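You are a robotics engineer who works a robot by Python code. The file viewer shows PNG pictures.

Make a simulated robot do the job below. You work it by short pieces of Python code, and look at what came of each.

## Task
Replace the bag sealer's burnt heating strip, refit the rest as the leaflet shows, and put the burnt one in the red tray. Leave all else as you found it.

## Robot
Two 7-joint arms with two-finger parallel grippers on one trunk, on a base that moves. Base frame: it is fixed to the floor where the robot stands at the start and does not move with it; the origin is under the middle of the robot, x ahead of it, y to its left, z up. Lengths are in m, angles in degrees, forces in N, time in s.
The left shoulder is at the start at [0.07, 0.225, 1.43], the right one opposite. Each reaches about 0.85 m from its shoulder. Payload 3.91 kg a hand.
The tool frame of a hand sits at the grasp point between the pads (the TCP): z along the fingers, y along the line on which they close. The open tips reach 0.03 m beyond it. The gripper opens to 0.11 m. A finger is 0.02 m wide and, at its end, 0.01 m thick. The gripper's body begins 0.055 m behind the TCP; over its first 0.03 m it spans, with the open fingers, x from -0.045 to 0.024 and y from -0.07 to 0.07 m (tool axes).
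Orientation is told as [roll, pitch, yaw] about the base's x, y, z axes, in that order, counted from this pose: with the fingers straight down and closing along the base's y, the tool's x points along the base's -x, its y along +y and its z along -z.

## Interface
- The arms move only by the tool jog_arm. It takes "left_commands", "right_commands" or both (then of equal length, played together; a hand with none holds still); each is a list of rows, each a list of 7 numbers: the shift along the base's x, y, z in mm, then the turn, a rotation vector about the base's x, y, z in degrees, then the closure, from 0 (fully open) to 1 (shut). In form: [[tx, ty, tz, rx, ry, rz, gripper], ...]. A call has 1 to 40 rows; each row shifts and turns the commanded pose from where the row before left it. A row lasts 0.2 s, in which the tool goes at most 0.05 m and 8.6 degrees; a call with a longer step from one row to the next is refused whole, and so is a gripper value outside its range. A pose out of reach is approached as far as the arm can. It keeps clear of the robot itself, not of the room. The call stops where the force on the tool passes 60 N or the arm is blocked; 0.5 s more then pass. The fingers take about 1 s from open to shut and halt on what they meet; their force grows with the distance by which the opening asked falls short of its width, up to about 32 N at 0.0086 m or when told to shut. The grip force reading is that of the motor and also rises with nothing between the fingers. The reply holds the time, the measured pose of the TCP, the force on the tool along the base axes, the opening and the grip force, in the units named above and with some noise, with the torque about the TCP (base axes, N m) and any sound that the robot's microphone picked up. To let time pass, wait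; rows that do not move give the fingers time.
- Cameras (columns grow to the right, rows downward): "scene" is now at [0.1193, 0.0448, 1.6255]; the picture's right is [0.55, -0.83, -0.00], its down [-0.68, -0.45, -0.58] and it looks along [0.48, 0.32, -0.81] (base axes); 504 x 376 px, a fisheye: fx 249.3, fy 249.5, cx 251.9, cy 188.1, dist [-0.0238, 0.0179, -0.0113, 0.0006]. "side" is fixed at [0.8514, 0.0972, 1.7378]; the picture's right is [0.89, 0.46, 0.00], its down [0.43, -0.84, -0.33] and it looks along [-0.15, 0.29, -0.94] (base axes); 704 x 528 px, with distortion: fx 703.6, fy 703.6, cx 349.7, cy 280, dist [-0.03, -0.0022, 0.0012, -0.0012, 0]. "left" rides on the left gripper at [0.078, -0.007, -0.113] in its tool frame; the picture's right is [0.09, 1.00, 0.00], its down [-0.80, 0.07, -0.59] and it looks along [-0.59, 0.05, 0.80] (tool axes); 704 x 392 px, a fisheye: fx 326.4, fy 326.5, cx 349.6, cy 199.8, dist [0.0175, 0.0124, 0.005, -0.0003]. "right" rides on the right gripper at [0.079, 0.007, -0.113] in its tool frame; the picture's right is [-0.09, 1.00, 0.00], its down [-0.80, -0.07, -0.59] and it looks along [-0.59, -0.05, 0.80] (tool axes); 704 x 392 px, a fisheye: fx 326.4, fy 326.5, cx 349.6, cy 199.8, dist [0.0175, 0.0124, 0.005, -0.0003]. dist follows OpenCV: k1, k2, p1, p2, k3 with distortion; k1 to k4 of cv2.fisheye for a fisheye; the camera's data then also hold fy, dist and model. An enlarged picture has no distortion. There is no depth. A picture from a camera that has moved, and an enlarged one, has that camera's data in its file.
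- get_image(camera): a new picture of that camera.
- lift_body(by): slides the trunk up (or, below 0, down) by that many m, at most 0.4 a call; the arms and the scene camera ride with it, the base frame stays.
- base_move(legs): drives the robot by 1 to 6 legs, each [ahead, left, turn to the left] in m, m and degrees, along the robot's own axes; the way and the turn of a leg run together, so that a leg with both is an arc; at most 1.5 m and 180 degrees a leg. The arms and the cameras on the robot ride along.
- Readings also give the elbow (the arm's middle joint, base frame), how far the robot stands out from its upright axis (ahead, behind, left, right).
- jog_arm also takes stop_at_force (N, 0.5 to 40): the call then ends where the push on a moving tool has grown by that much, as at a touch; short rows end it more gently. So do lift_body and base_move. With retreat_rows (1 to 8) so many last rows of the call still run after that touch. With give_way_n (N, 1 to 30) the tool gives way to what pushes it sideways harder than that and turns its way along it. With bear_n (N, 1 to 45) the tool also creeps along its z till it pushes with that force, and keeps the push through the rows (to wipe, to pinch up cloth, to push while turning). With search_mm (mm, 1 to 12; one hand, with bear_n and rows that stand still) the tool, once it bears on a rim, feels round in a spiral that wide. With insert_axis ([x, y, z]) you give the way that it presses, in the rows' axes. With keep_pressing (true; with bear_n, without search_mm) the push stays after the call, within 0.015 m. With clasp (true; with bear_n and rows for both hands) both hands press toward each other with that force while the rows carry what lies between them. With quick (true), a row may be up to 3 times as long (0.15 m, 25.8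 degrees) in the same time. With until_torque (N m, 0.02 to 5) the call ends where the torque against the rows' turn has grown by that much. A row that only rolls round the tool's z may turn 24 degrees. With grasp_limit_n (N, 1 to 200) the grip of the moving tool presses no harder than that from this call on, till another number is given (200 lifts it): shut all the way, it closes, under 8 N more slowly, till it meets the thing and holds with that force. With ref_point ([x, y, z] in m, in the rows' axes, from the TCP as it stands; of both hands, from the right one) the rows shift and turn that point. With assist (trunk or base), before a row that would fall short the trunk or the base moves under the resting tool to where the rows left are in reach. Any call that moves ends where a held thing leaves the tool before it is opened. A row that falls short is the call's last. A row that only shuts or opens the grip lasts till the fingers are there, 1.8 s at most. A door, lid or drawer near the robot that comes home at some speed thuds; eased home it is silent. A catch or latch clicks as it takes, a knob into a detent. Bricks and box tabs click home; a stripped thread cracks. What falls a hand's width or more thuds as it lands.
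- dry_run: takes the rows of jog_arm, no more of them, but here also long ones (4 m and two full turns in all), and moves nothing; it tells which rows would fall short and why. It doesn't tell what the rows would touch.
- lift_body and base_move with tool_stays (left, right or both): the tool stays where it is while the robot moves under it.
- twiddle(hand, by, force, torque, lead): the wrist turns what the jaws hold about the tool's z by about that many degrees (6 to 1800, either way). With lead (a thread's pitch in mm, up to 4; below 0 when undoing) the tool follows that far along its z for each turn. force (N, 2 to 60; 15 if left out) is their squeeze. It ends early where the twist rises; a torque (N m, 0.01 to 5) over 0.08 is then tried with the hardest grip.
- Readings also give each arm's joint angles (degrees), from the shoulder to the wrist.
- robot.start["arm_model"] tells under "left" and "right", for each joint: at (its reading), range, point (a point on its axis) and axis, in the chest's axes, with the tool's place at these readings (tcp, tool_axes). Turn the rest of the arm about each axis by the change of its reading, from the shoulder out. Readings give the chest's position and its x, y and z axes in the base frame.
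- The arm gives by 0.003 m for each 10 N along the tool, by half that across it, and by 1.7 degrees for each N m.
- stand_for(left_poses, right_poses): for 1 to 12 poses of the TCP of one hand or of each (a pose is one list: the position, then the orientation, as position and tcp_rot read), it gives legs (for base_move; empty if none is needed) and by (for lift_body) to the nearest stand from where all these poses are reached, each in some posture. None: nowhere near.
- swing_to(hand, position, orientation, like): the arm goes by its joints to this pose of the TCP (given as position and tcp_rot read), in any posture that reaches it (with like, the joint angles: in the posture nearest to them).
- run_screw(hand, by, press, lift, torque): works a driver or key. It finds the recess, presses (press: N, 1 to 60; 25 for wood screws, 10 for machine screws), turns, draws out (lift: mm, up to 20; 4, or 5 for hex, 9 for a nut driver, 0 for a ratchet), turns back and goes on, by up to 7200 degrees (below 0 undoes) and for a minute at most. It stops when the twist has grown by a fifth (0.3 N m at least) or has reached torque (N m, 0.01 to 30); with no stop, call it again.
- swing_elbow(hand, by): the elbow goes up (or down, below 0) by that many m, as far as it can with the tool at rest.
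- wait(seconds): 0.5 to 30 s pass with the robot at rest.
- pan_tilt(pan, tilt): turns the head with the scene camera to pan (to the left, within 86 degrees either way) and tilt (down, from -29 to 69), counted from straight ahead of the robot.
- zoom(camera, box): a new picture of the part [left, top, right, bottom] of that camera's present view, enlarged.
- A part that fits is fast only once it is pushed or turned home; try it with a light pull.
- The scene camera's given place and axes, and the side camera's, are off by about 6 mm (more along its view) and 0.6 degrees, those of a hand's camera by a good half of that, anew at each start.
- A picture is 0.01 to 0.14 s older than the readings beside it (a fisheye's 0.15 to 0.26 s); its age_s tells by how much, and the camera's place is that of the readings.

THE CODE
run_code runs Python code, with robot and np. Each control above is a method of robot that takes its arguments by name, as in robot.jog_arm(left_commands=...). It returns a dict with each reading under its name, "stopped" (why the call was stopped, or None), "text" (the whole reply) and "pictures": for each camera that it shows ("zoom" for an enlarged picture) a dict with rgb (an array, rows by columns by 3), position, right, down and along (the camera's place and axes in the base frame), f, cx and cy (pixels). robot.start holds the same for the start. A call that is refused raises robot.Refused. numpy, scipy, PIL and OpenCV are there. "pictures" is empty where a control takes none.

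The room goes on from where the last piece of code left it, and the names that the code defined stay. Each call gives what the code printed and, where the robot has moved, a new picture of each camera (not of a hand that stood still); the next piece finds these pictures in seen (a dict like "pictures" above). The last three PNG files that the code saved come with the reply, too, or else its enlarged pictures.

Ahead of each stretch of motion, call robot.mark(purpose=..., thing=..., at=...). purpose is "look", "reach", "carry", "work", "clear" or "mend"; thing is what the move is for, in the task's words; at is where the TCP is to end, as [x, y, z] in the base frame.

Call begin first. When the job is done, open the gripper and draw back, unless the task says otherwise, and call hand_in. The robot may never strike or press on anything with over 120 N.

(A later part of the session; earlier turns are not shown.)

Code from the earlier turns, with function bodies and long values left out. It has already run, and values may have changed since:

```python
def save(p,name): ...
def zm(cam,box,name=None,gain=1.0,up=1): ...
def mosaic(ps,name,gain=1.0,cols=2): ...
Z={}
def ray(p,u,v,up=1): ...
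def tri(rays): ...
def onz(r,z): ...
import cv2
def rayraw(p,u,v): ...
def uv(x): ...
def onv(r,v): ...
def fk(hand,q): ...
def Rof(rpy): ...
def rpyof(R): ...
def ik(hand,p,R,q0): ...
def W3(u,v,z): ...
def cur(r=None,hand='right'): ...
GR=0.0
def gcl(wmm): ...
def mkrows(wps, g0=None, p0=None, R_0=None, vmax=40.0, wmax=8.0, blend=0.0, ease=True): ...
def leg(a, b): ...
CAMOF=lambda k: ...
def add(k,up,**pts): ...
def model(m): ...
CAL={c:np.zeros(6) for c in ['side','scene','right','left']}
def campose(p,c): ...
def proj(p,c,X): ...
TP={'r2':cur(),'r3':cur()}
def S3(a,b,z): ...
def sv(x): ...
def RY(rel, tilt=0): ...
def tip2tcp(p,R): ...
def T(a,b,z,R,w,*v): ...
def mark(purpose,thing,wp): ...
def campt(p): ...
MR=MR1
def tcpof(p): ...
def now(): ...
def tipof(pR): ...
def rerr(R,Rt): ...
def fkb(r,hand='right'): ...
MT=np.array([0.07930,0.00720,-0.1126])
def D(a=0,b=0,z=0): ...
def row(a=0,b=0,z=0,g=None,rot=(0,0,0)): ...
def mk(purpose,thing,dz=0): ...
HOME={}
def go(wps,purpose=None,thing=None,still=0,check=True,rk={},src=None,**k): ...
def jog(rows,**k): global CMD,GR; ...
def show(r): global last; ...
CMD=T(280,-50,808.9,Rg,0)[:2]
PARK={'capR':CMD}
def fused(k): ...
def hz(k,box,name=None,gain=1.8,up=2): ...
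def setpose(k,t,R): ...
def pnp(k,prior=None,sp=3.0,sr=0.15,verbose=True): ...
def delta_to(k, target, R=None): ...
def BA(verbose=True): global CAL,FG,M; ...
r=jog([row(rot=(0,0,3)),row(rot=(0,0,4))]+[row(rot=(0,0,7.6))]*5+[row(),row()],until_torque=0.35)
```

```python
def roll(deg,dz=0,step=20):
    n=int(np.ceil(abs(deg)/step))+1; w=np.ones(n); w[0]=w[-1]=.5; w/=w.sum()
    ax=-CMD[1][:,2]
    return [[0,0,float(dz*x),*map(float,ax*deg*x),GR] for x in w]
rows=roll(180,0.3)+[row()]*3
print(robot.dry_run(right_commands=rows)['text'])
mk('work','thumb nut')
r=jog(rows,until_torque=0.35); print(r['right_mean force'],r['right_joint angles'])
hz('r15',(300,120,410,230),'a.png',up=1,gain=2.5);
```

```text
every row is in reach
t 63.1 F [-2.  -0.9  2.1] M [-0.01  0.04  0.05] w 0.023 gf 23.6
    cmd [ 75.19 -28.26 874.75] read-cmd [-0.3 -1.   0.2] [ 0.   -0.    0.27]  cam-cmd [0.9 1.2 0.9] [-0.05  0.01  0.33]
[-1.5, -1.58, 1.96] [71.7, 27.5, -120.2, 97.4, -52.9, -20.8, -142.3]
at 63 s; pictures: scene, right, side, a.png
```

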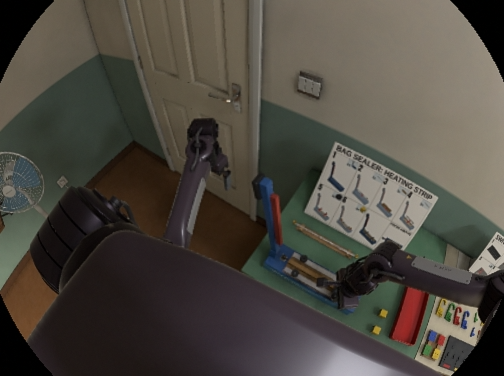

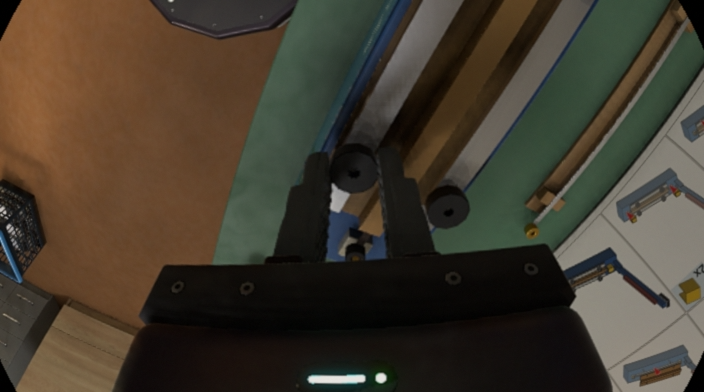

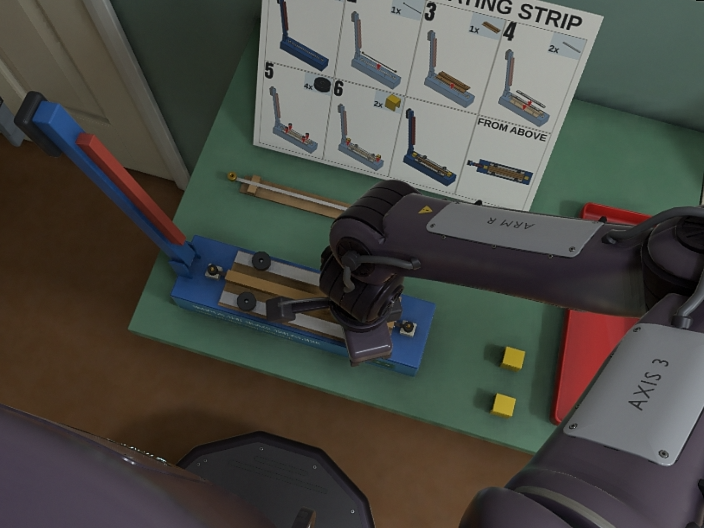

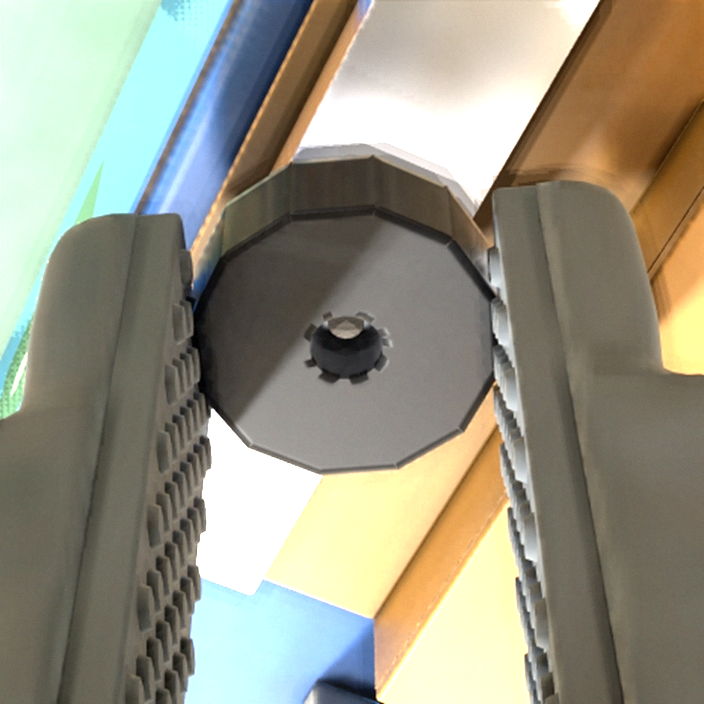

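```python
mk('work','thumb nut',3)
r=robot.twiddle(hand='right',by=-720,force=20,lead=-1.4); show(r); print(r['text'])
print(tipof(cur()),tipof(now()))
hz('r16',(300,120,410,230),'a.png',up=1,gain=2.5);
```

```text
t 118.2 F [-0.2  0.2  0.8] M [0.   0.02 0.  ] w 0.0365 gf 0.0
    fingers rolled: -720.0
    strokes: 5
time: 118.2
left_position: [0.227, 0.2958, 1.0081]
left_tcp_rot: [0.0, 0.1, 100.8]
left_force: [0.3, 0.2, -0.1]
left_mean force: [-0.17, 0.13, 0.12]
left_moment: [0.04, 0.01, 0.01]
left_grip_width: 0.1102
left_gripper_force: 0.0
left_joint angles: [7.8, 5.8, 23.3, 93.7, 10.0, -103.3, -33.6]
left_elbow: [0.44, 0.0067, 1.1375]
right_position: [0.7638, 0.2965, 0.9078]
right_tcp_rot: [0.8, -0.4, 40.3]
right_force: [-0.2, 0.2, 0.8]
right_mean force: [0.03, -0.2, -0.47]
right_moment: [0.0, 0.02, 0.0]
right_grip_width: 0.0365
right_gripper_force: 0.0
right_joint angles: [64.0, 31.3, -109.6, 97.5, -58.4, -26.9, -147.0]
right_elbow: [1.0244, 0.2998, 1.3065]
trunk travel left (down, up): [-0.924, 0.016]
robot x, y, heading: [0.7199, -0.0744, 100.8]
stands out: [0.503, 0.265, 0.487, 0.438]
chest position: [0.7189, -0.0655, 1.4286]
chest axes: [[-0.1871, 0.9823, -0.0035], [-0.9823, -0.1871, -0.0005], [-0.0012, 0.0034, 1.0]]
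head pan, tilt: [33.6, 54.2]
fingers rolled: -720.0
strokes: 5
[ 75.6553 -30.5004 877.8037] [ 75.9411 -27.8734 879.5486]
at 118 s; pictures: scene, right, side, a.png
```

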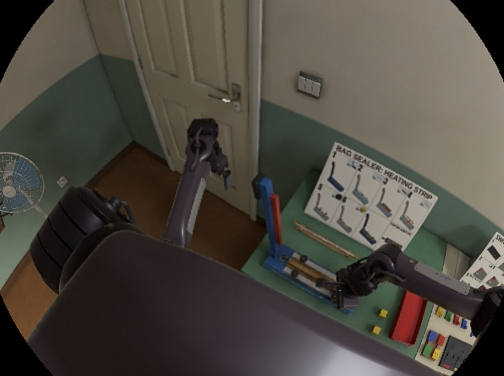

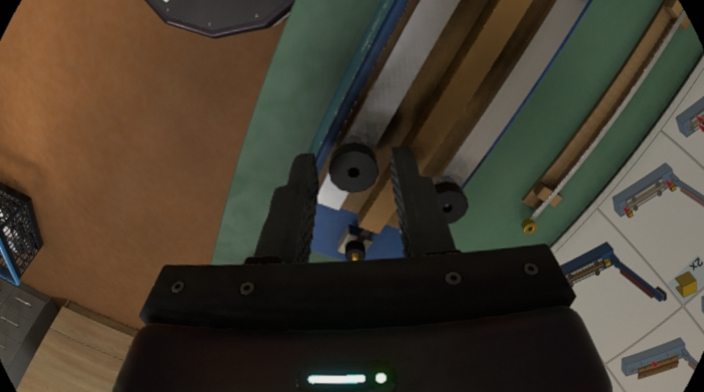

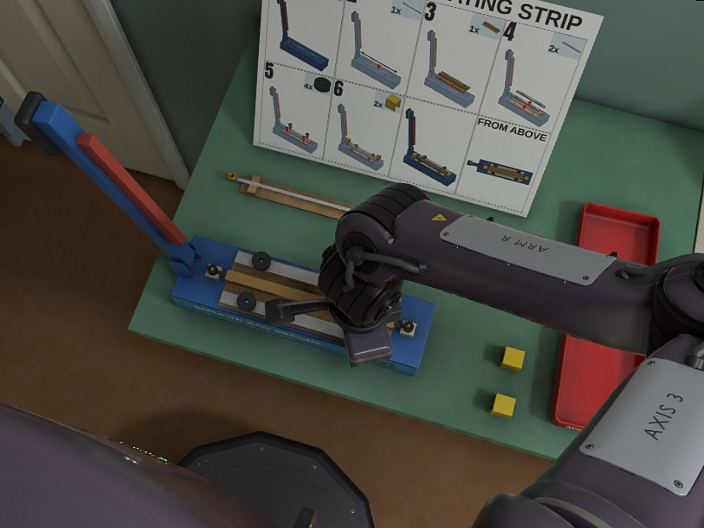

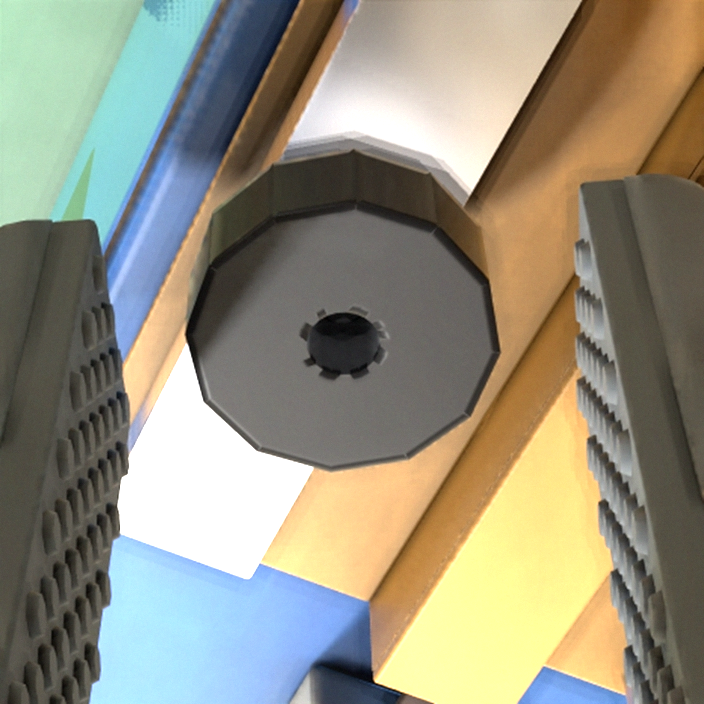

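```python
hz('r17',(270,100,470,300),'a.png',up=2,gain=2.6); print(Z['r17']['f'],tipof(TP['r17']),rerr(TP['r17'][1],RY(300)))
```

```text
1065.4 [ 75.7982 -29.1869 878.2761] [0.862  0.049  0.2518]
at 118 s; pictures: a.png
```

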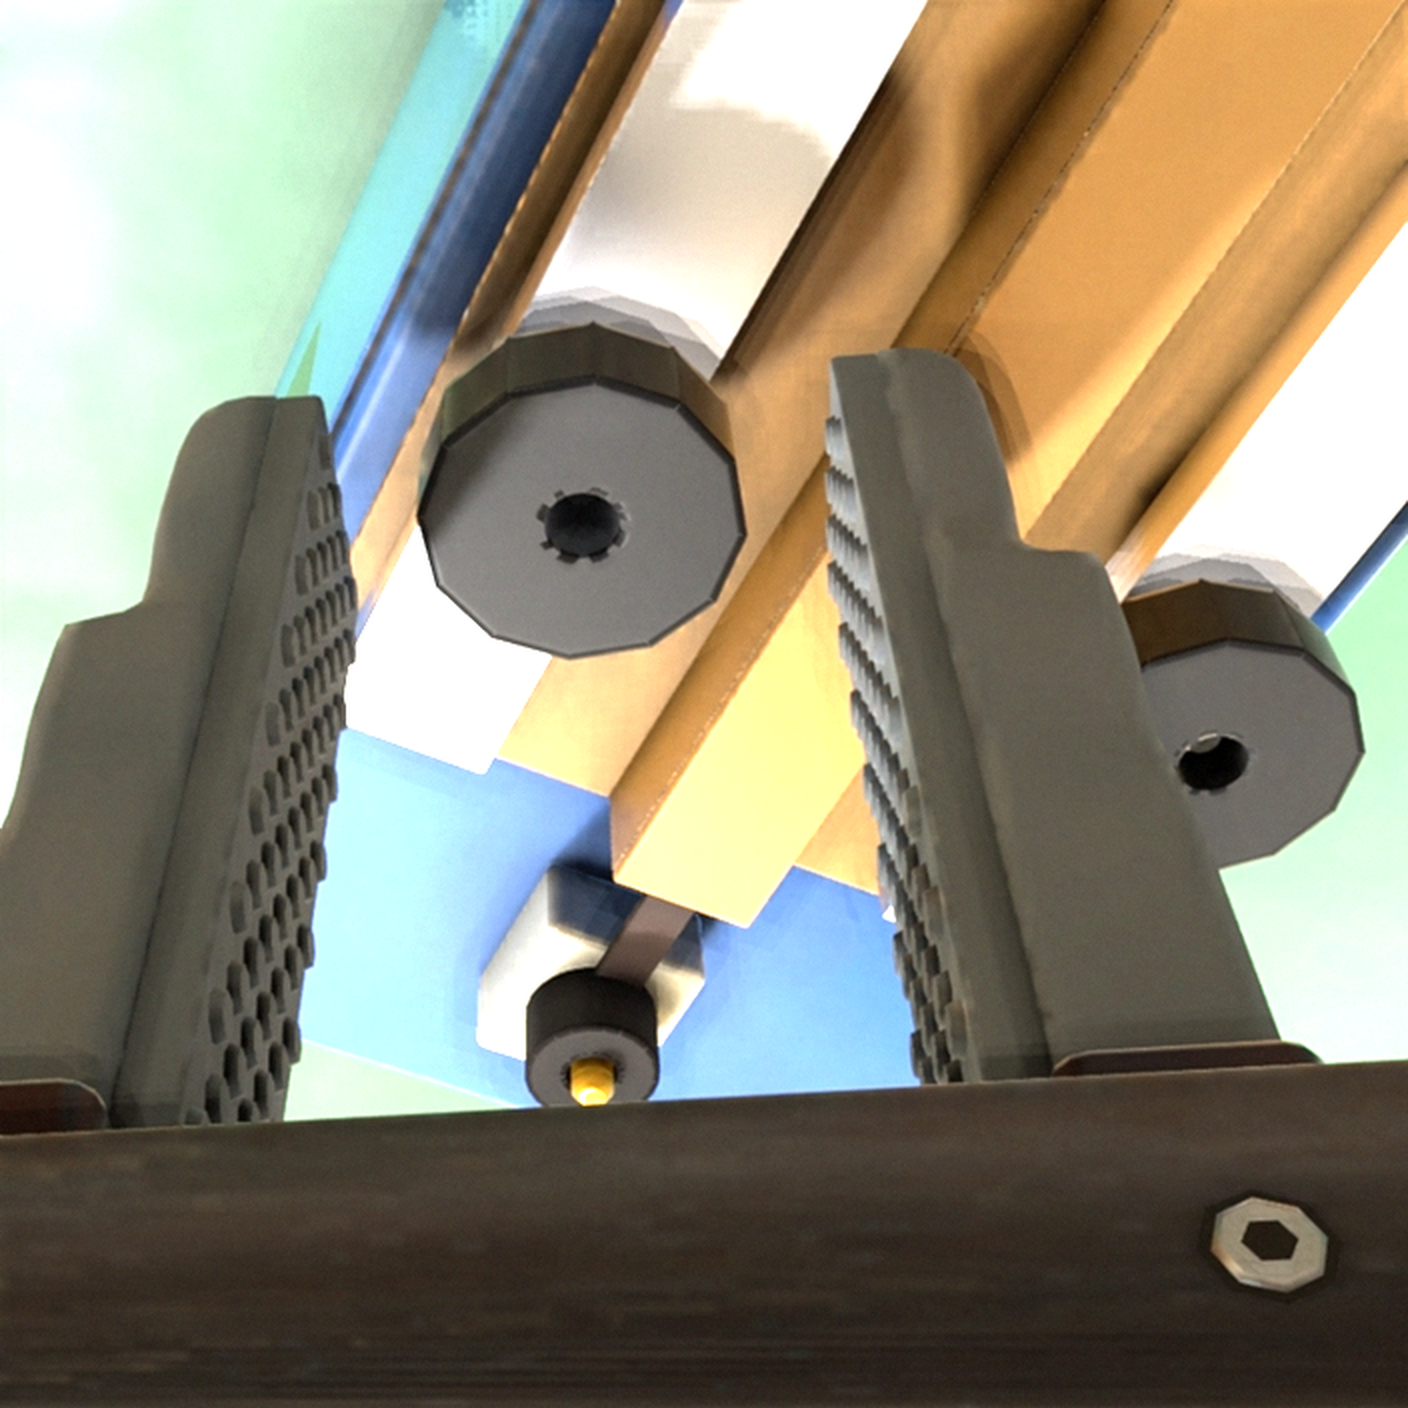

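```python
def shift(k,box,roi=None):
    p=zm('side',box); a=cv2.cvtColor(Z[k]['rgb'],cv2.COLOR_RGB2GRAY).astype('float32'); b=cv2.cvtColor(p['rgb'],cv2.COLOR_RGB2GRAY).astype('float32')
    x0,y0,x1,y1=roi; g=lambda im:cv2.GaussianBlur(np.hypot(cv2.Sobel(im,5,1,0),cv2.Sobel(im,5,0,1)),(0,0),1.2)
    m=cv2.matchTemplate(g(b),g(a)[y0:y1,x0:x1],cv2.TM_CCOEFF_NORMED); j,i=np.unravel_index(m.argmax(),m.shape)
    sx=(m[j,i-1]-m[j,i+1])/(2*(m[j,i-1]-2*m[j,i]+m[j,i+1])); sy=(m[j-1,i]-m[j+1,i])/(2*(m[j-1,i]-2*m[j,i]+m[j+1,i]))
    return np.array([i+sx-x0,j+sy-y0])*0.215,m.max()
print(shift('s1',(180,235,297,323),(20,365,200,500)))
add('r17',2,ridR_N=(614,879),ridR_F=(747,927),barNR_F=(484,774),nutFR=(1212,763))
BA()
t,R=pnp('r17')
def rayc(k,u,v,up=2,pose=None):
    p=dict(Z[k])
    if pose is not None: p['position']=pose[0]+pose[1]@MT; p['right'],p['down'],p['along']=(pose[1]@MR).T
    o,Rc=campose(p,CAL[CAMOF(k)]); u=(u+.5)/up-.5; v=(v+.5)/up-.5
    d=Rc@np.array([(u-p['cx'])/p['f'],(v-p['cy'])/p['f'],1]); return o,d/np.linalg.norm(d)
for z in [.883,.884,.885,.886]: print(sv(onz(rayc('r17',584,525,2,(t,R)),z)))
for k in ['r10','r11']: pnp(k)
```

```text
(array([-0.0042,  0.0008]), np.float32(0.9969337))
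r1 capL_NR [-1.15  0.01]
c3 capR_FL [-1.56 -0.69]
cost 66.91880545224068 436
u0=10.43±0.32 v0=-2.23±0.23 psi=-0.69±0.07 zt=804.74±1.01 zb=859.62±0.72 zcov=861.67±0.52 zbar=867.80±0.51 znut=881.87±0.51 zrid=873.59±0.50 zcap=886.18±0.53 du=75.13±0.14 dv=29.10±0.06 Lc=114.03±0.18 Wc=39.93±0.09 Lb=111.86±0.18 wb=7.93±0.04 wr=6.87±0.06 uc=133.18±0.23 lc=12.94±0.09 wc=11.87±0.08 ub0=-178.86±0.43 ub1=159.19±0.34 Wb=45.18±0.20 eLu=-161.06±0.46 eLv=160.16±0.56 eRu=105.32±0.51 eRv=156.79±0.45 ze=822.57±0.65
{'side': array([ 2.5242, -1.556 , -7.0239, -0.5364,  0.0101,  0.2732]), 'scene': array([ -2.5319,   2.3403, -16.3896,  -0.5031,   0.2209,   0.256 ]), 'right': array([-1.8237, -3.2128, -4.0744,  0.1634, -0.2477, -0.2416]), 'left': array([ 0.4521,  0.1106, -0.0009, -0.0077,  0.0313,  0.0091])} [ 9.3924  1.0742 29.9998]
r17 pnp tip [ 75.27 -28.74 877.37] vs prior [-0.25  0.39 -0.9 ] [ 0.    0.01 -0.01] rms 0.06
[ 75.5637 -28.764  883.    ]
[ 75.0122 -29.0519 884.    ]
[ 74.4606 -29.3398 885.    ]
[ 73.909  -29.6276 886.    ]
r10 pnp tip [ 74.58 -28.68 893.01] vs prior [-0.16  0.15  1.03] [-0.02 -0.02 -0.01] rms 0.11
r11 pnp tip [ 74.89 -29.6  873.78] vs prior [ 0.67 -0.53  0.53] [ 0.01 -0.01  0.02] rms 0.07
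at 118 s; pictures: 169_zoom.png
```

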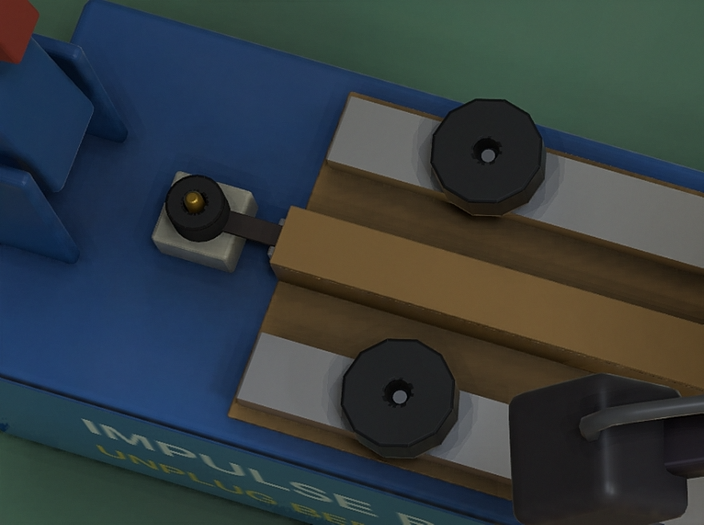

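```python
CMD=(t,R); GR=gcl(36.5)
def pull(d=2.0):
    r=jog([row(z=d/2),row(z=d/2),row(),row(),row()]); return r['right_mean force'][2]
go([T(75.1,-29.1,876.0,RY(300),32)],'work','thumb nut')
jog([row(g=1.0)],grasp_limit_n=20)
print(pull(1.5))
hz('r18',(300,120,410,230),'a.png',up=1,gain=2.5);
```

```text
t 119.0 F [-0.2 -0.4 -0.5] M [-0.02 -0.01 -0.01] w 0.0317 gf 0.2
    cmd [ 75.1 -29.1 876. ] read-cmd [ 1.1 -0.1  0. ] [-0.35 -0.2   0.24]  cam-cmd [ 1.4 -0.8  0.3] [-0.4  -0.32  0.24]
t 120.0 F [-0.7  1.  -0.3] M [-0.16 -0.09 -0.02] w 0.0224 gf 18.0
    cmd [ 75.1 -29.1 876. ] read-cmd [ 0.6  0.7 -0.3] [ 0.05 -0.09  0.34]  cam-cmd [1.6 1.1 0.5] [ 0.06 -0.08  0.27]
t 121.1 F [-0.2 -0.2 -3.5] M [ 0.01  0.02 -0.01] w 0.0226 gf 17.5
    cmd [ 75.1 -29.1 877.5] read-cmd [ 0.6  0.7 -1.8] [ 0.05 -0.09  0.34]  cam-cmd [ 1.6  1.1 -1. ] [ 0.02 -0.09  0.27]
-3.36
at 121 s; pictures: scene, right, side, a.png
```

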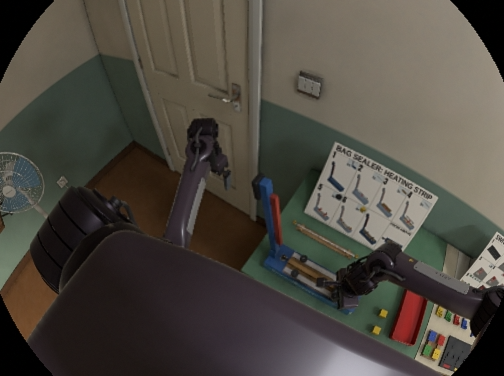

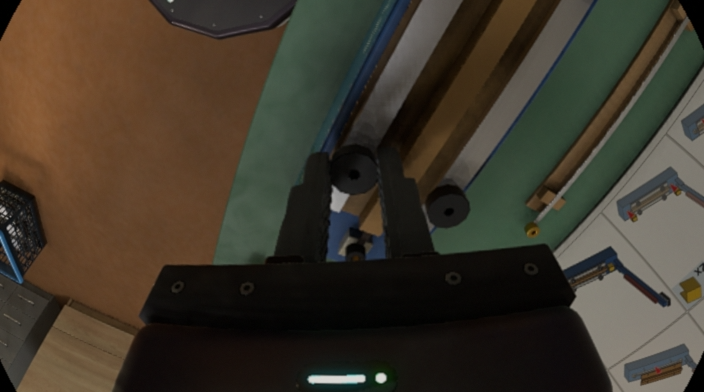

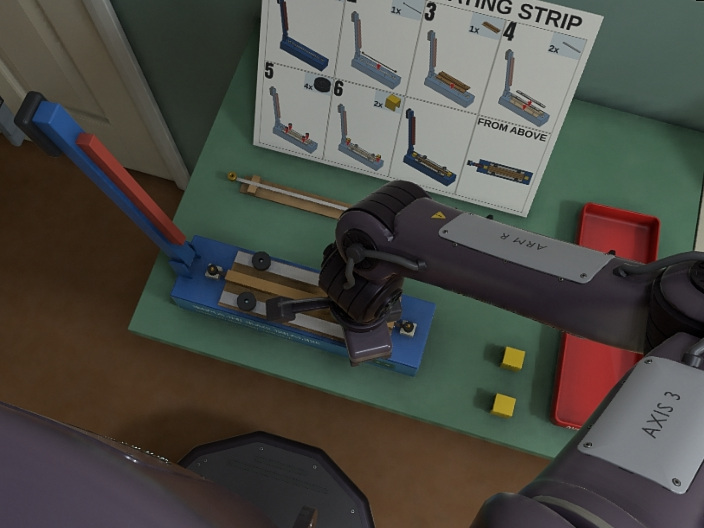

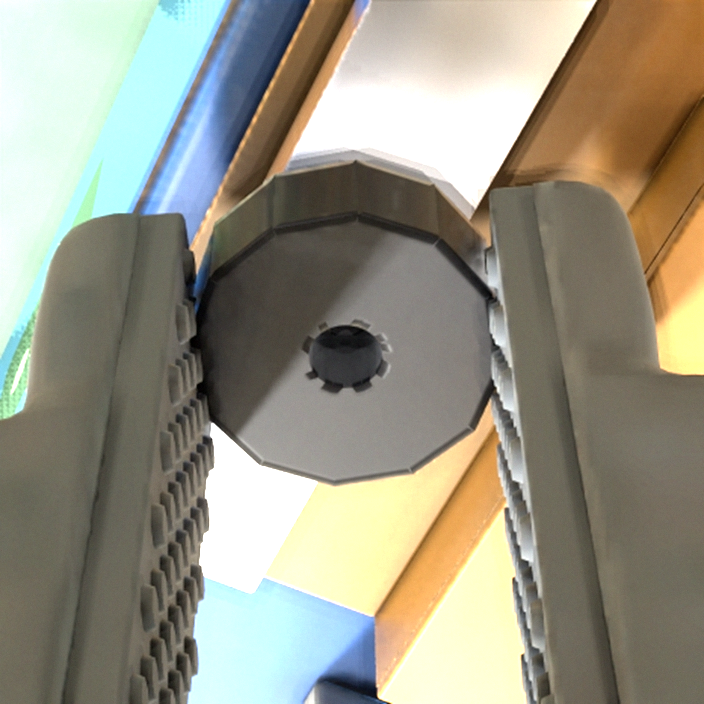

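```python
PITCH=0.8; YAW=300.
def spin(deg,dz=0,g=None,step=23):
    n=int(np.ceil(abs(deg)/step))+1; w=np.ones(n); w[0]=w[-1]=.5; w/=w.sum()
    return [[0,0,float(dz*x),0,0,float(deg*x),GR if g is None else g] for x in w]
def undo_stroke(lo,hi,ten=1.4,slack=0.0,regrip=True):
    global YAW
    rows=[]
    if regrip: rows+=[row(z=-slack,g=1.0),row(g=gcl(31))]+spin(lo-YAW,0,gcl(31))+[row(g=1.0)]; a=lo
    else: a=YAW
    rows+=spin(hi-a,PITCH*(hi-a)/360+ten,1.0)+[row(g=1.0)]*3
    t=robot.dry_run(right_commands=rows)['text']
    if 'every row' not in t: raise RuntimeError(t)
    r=jog(rows,grasp_limit_n=20); YAW=hi
    print('    Fz',r['right_mean force'],r['right_joint angles'])
    return r['right_mean force'][2]
mk('work','thumb nut',3)
f=undo_stroke(0,270,slack=1.5)
hz('r19',(300,120,410,230),'a.png',up=1,gain=2.5);
```

```text
t 129.4 F [-0.7 -0.4 -7.5] M [0.04 0.   0.02] w 0.0239 gf 18.0
    cmd [ 75.1 -29.1 878. ] read-cmd [-0.3  0.1 -2.2] [-0.2  -0.1   0.14]  cam-cmd [ 0.6 -0.4 -1.4] [-0.14 -0.09  0.02]
    Fz [-0.43, 0.33, -6.92] [67.3, 29.6, -113.9, 97.0, -56.8, -23.6, -114.7]
at 129 s; pictures: scene, right, side, a.png
```

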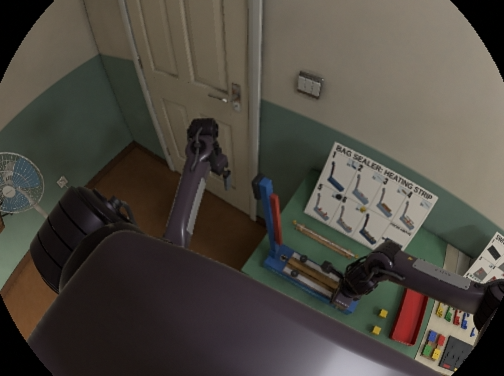

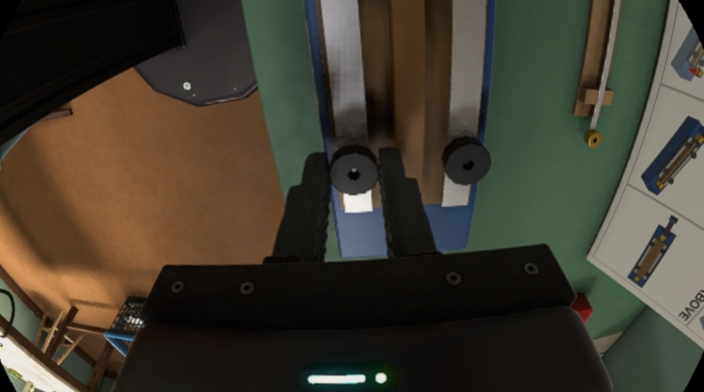

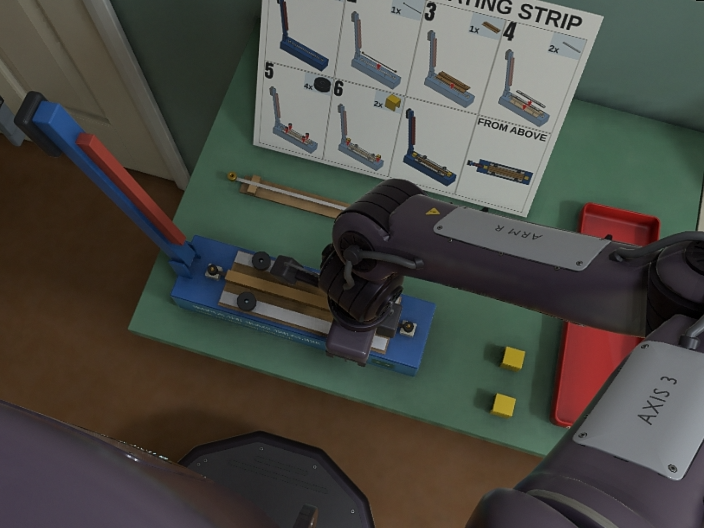

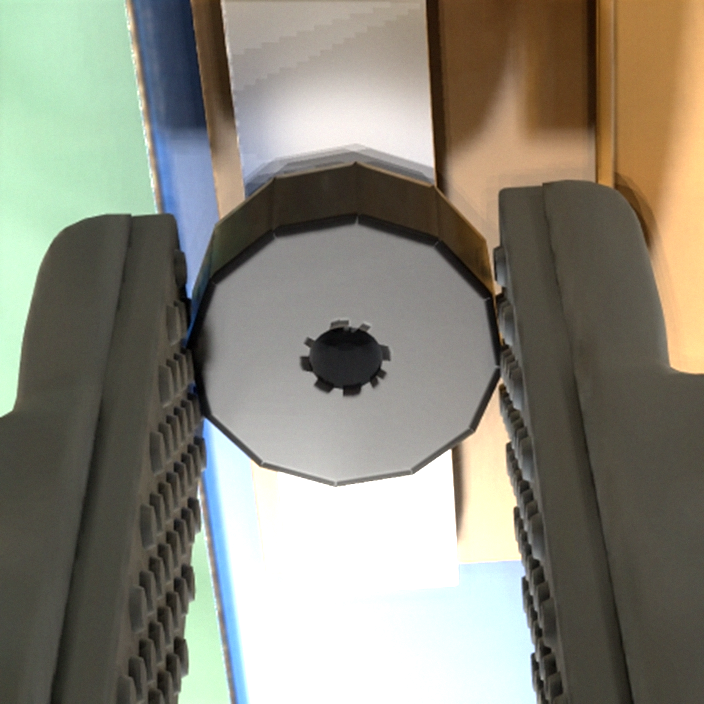

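```python
hz('r20',(300,90,500,290),'a.png',up=2,gain=1.7);
Z['c5']=zm('scene',(315,270,375,320),'b.png',1.8,2)
```

```text
at 129 s; pictures: a.png, b.png
```

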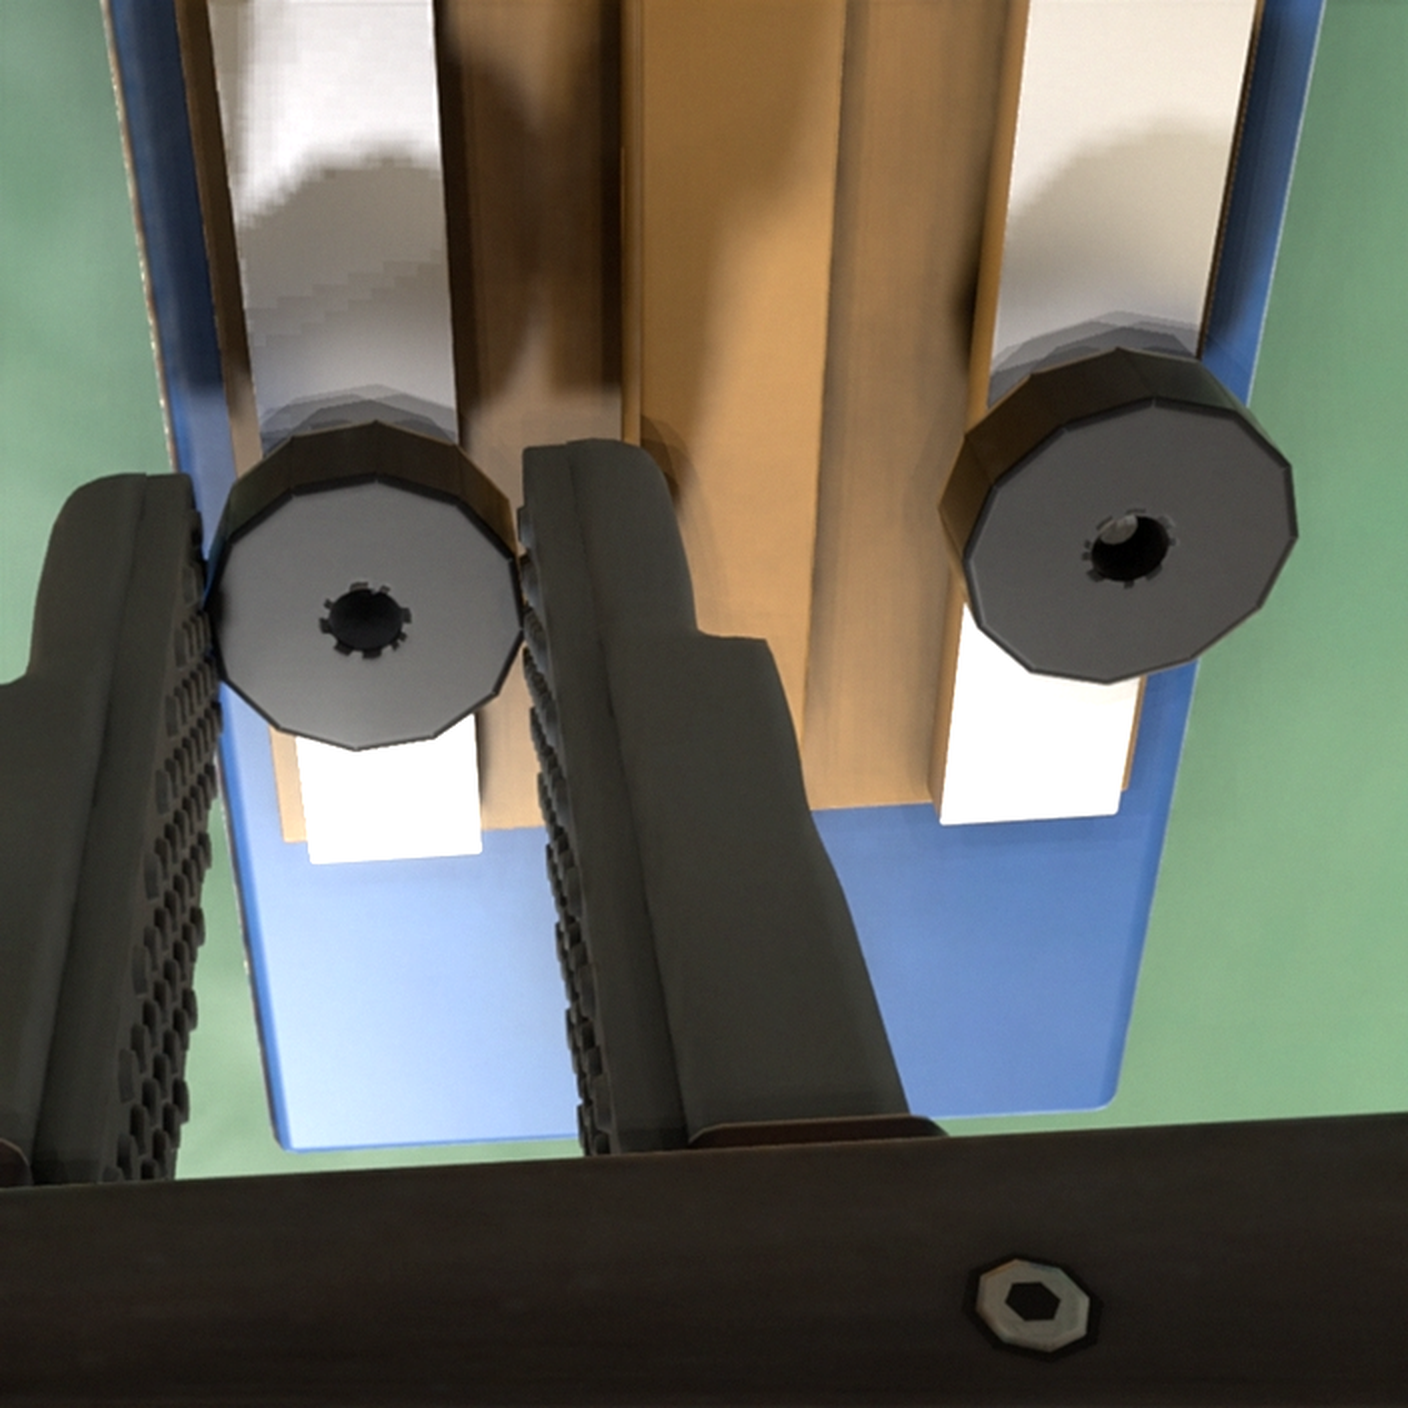

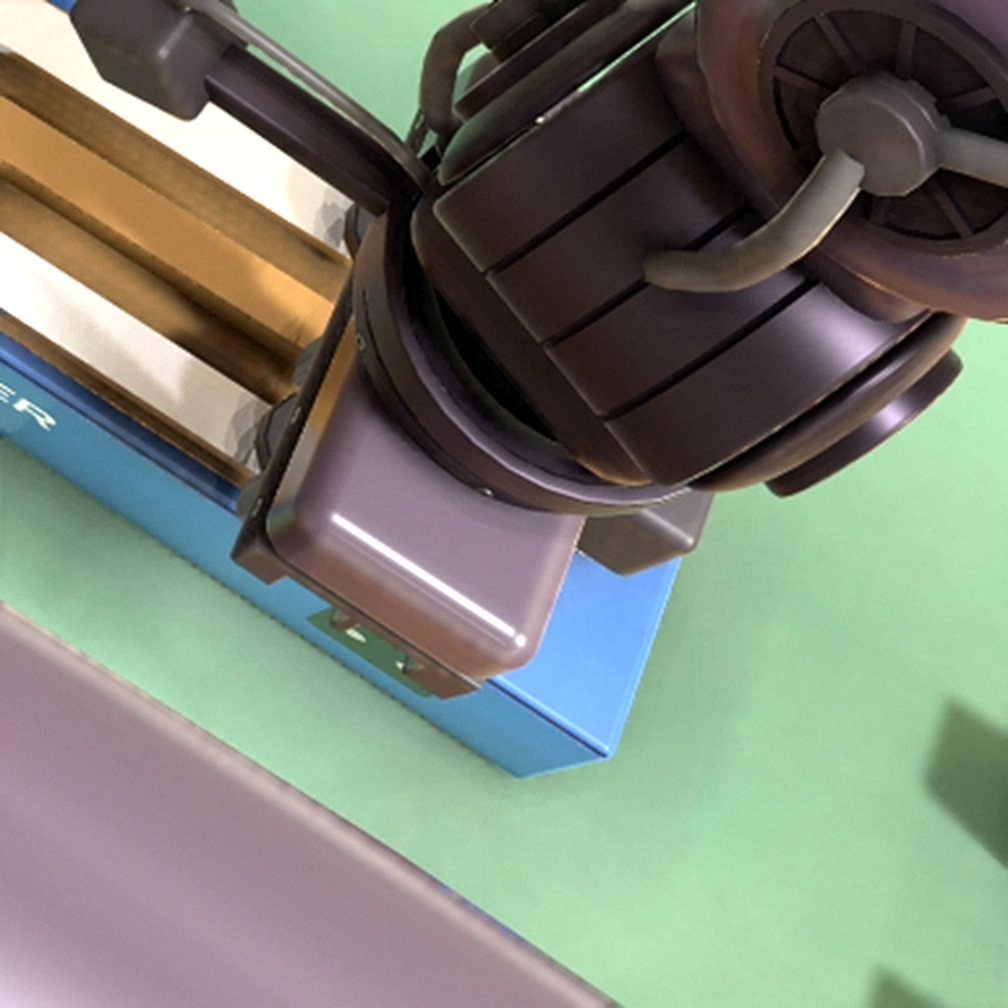

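```python
add('r20',2,nutFR=(1130,547),barNR_N=(311,864),barNR_F=(482,853),barFR_N=(941,826),barFR_F=(1118,814),covNR=(285,842),covFR=(1128,790))
t,R=pnp('r20')
def ontop(r_,a,b):
    o,d=r_; p=S3(a,b,0); s=((p-o)[:2]@d[:2])/(d[:2]@d[:2]); return sv(o+d*s)
print(ontop(rayc('r20',366,618,2,(t,R)),M['du'],-M['dv']), ontop(rayc('r20',1130,547,2,(t,R)),M['du'],M['dv']))
t2,R2=pnp('r17'); print(ontop(rayc('r17',584,525,2,(t2,R2)),M['du'],-M['dv']))
mosaic([Z['r14'],Z['r15'],Z['r18'],Z['r19']],'a.png',3.0)
```

```text
r20 pnp tip [ 75.66 -29.11 875.36] vs prior [ 0.43  0.14 -0.46] [-0.03  0.03 -0.01] rms 0.08
[ 75.1345 -29.0797 884.2136] [ 75.1561  29.0586 881.5821]
r17 pnp tip [ 75.27 -28.74 877.37] vs prior [-0.25  0.39 -0.9 ] [ 0.    0.01 -0.01] rms 0.06
[ 75.0895 -29.0116 883.8598]
at 129 s; pictures: a.png
```

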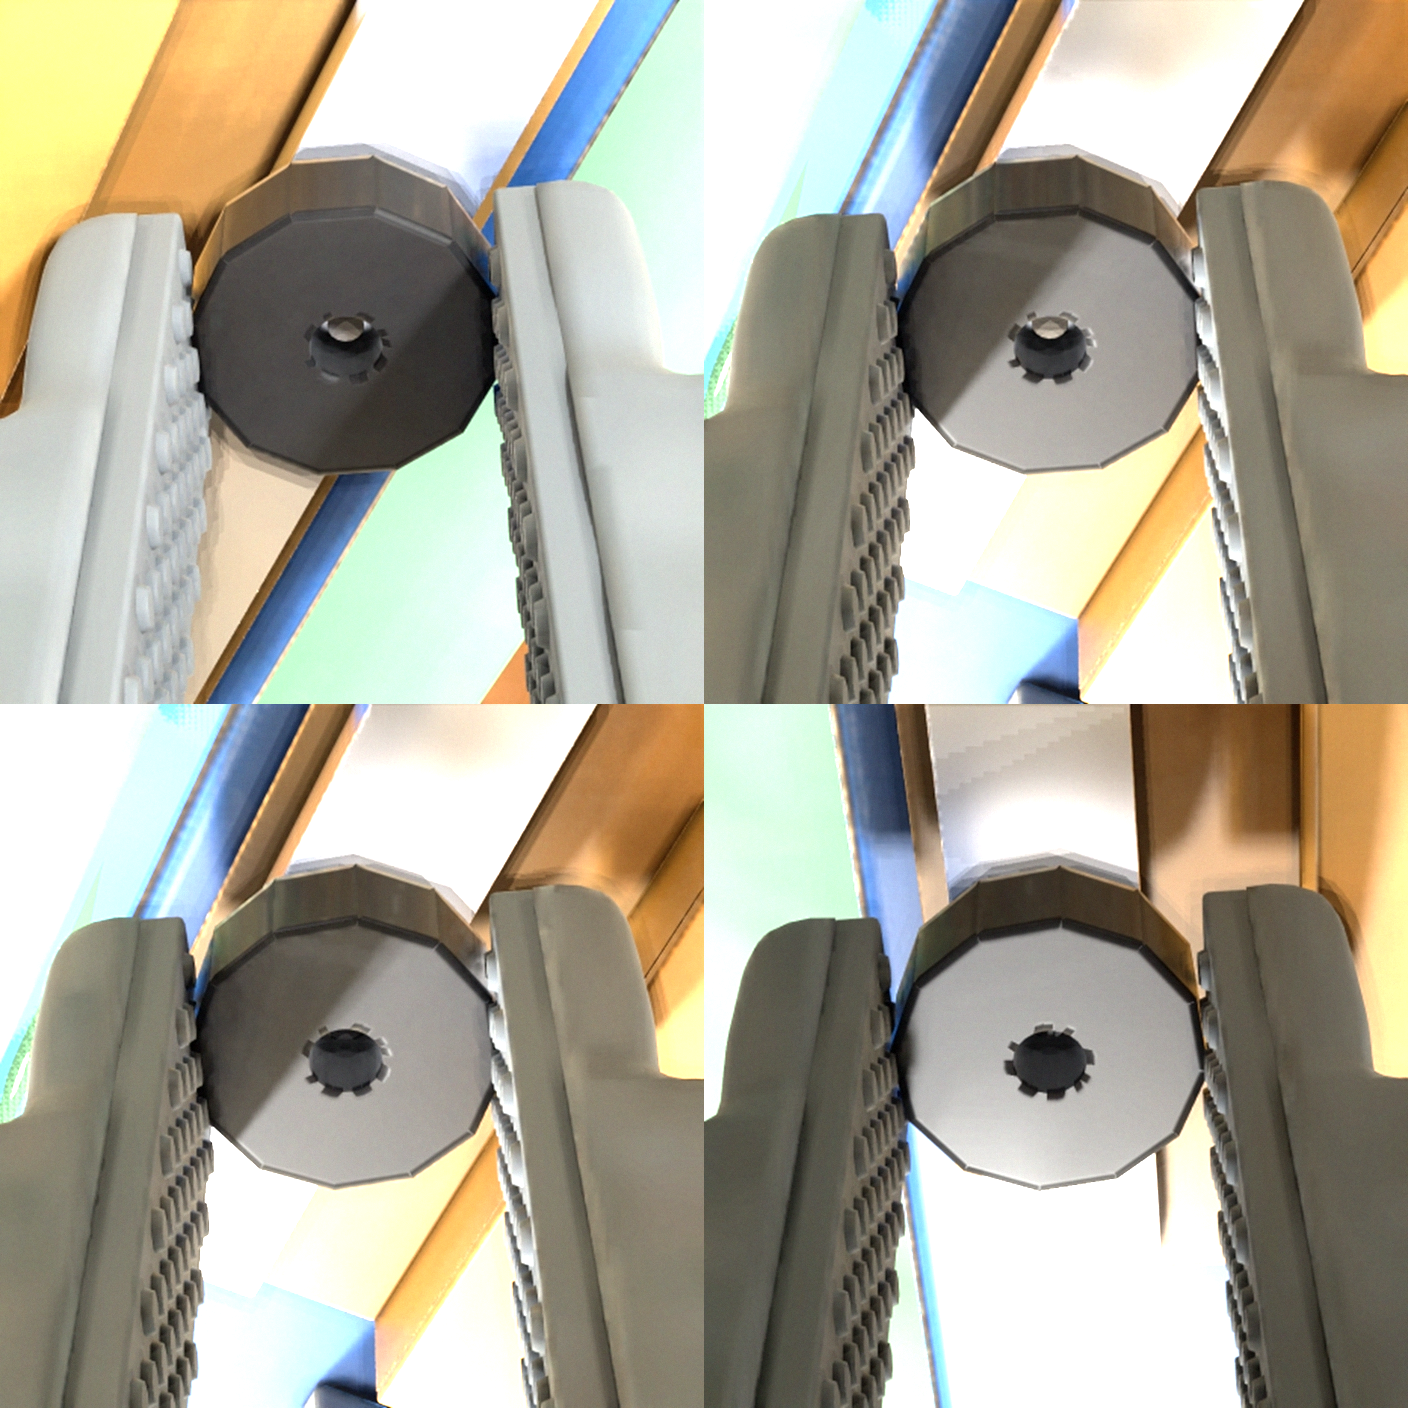

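```python
TOT=1215; sl=2.0
for i in range(4):
    f=undo_stroke(0,300,ten=1.2,slack=sl); sl=1.2; TOT+=300
    print('total',TOT)
    if f>-1.3: break
hz('r21',(300,120,410,230),'a.png',up=1,gain=2.5);
```

```text
t 137.5 F [-0.2  1.1  1.2] M [ 0.01  0.03 -0.02] w 0.0239 gf 17.6
    cmd [ 75.1  -29.1  877.87] read-cmd [-0.4 -1.  -1.3] [-0.26 -0.15  0.24]  cam-cmd [ 1.2  0.5 -0. ] [-0.43 -0.16  0.19]
    Fz [-0.4, 0.18, 0.04] [71.7, 27.4, -120.0, 97.4, -53.5, -20.6, -141.8]
total 1515
at 138 s; pictures: scene, right, side, a.png
```

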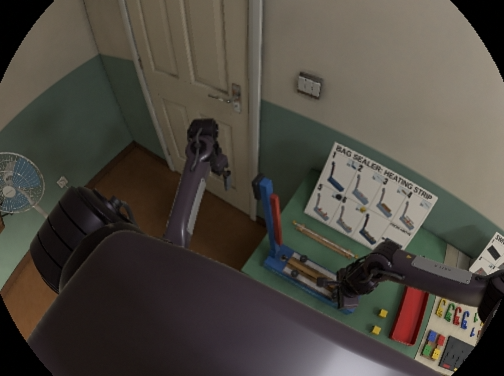

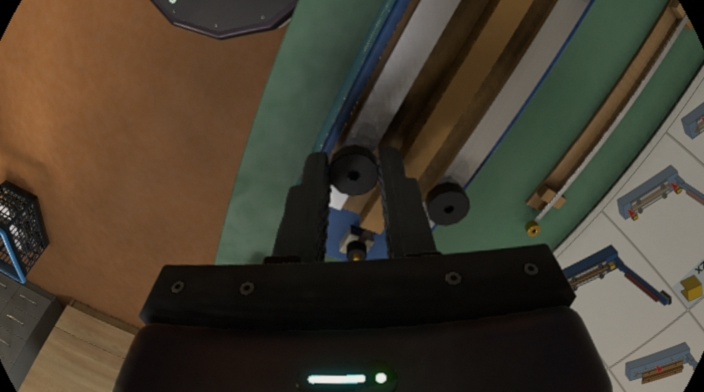

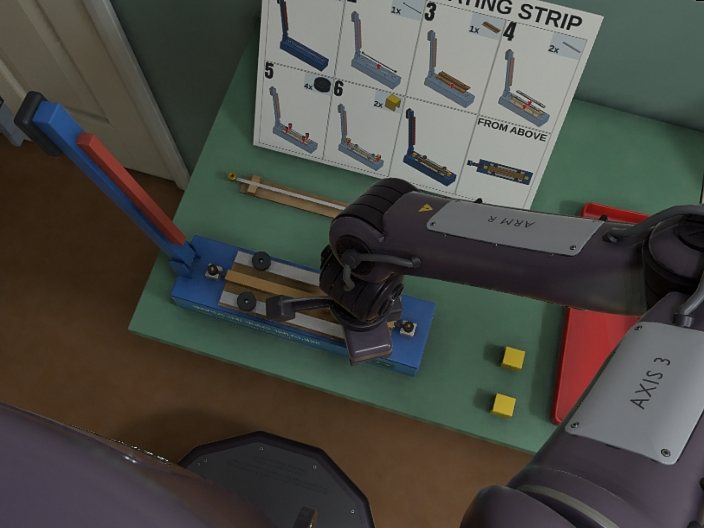

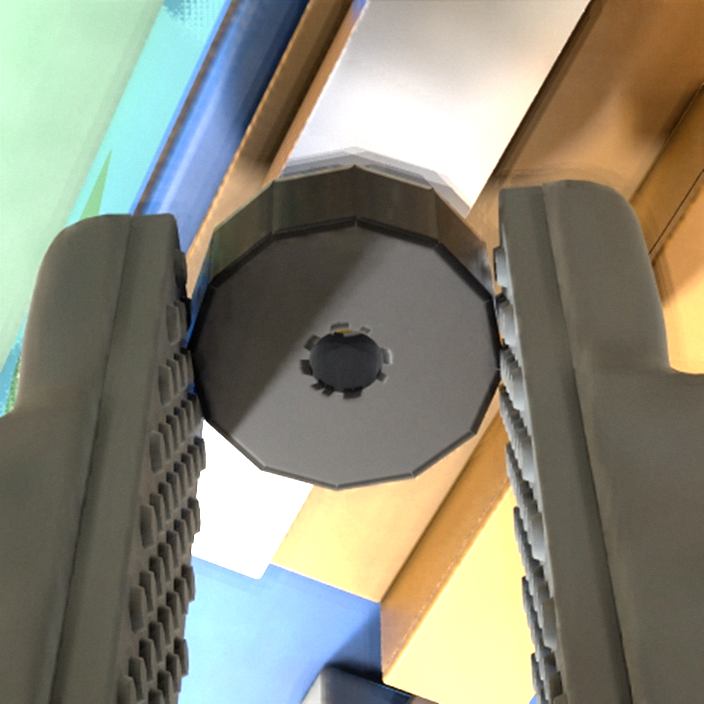

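```python
mk('carry','thumb nut',12)
r=jog([row(z=2),row(z=5),row(z=5)],stop_at_force=5)
assert not r['stopped']
Rp=RY(270)
SPOT={'NR':(232,-52),'FR':(232,12),'NL':(192,-52),'FL':(192,12)}
def park_nut(n,mid,zc=805.2):
    a,b=SPOT[n]
    go(mid+[T(a-12,b,880,Rp,0),T(a,b,835,Rp,0),T(a,b,zc+4,Rp,0,15)],'carry','thumb nut')
    r=jog([row(z=-1)]*9,stop_at_force=2.0)
    PARK['nut'+n]=CMD
    hz('p_nut'+n,(300,120,410,230),'a.png',up=1,gain=2.5)
    return r
park_nut('NR',[T(85,-30,902,RY(297),0,20),T(175,-45,902,RY(278),0)])
Z['s9']=zm('side',(325,275,442,363),'b.png',1.7,2)
```

```text
t 138.6 F [ 0.2  0.2 -0.2] M [-0.   -0.02 -0.01] w 0.0239 gf 18.3
    cmd [ 75.1  -29.1  889.87] read-cmd [ 0.8 -0.1 -1.5] [-0.31 -0.06 -0.06]  cam-cmd [ 0.6 -1.3 -0.3] [-0.36 -0.03  0.06]
t 141.0 F [-0.6  1.  -0.1] M [-0.01 -0.01 -0.03] w 0.0239 gf 18.2
    cmd [232.  -52.  809.2] read-cmd [-0.7 -0.1 -1.1] [-0.1   0.2   0.04]  cam-cmd [ 0.8 -0.7 -0.9] [-0.29  0.32  0.13]
t 142.4 F [0.3 0.8 1. ] M [ 0.   -0.03 -0.03] w 0.0239 gf 18.3
    stopped in row 5 (right hand): the force on the tool changed by as much as was asked; the commanded pose now lies on the row's line, as far along as the tool got
    on path [232.   -52.   805.75]
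    cmd [232.   -52.   805.75] read-cmd [0.  0.  0.5] [-0.1   0.2   0.04]  cam-cmd [ 0.1 -0.   1.2] [-0.16  0.26  0.17]
at 142 s; pictures: scene, right, side, a.png, b.png
```

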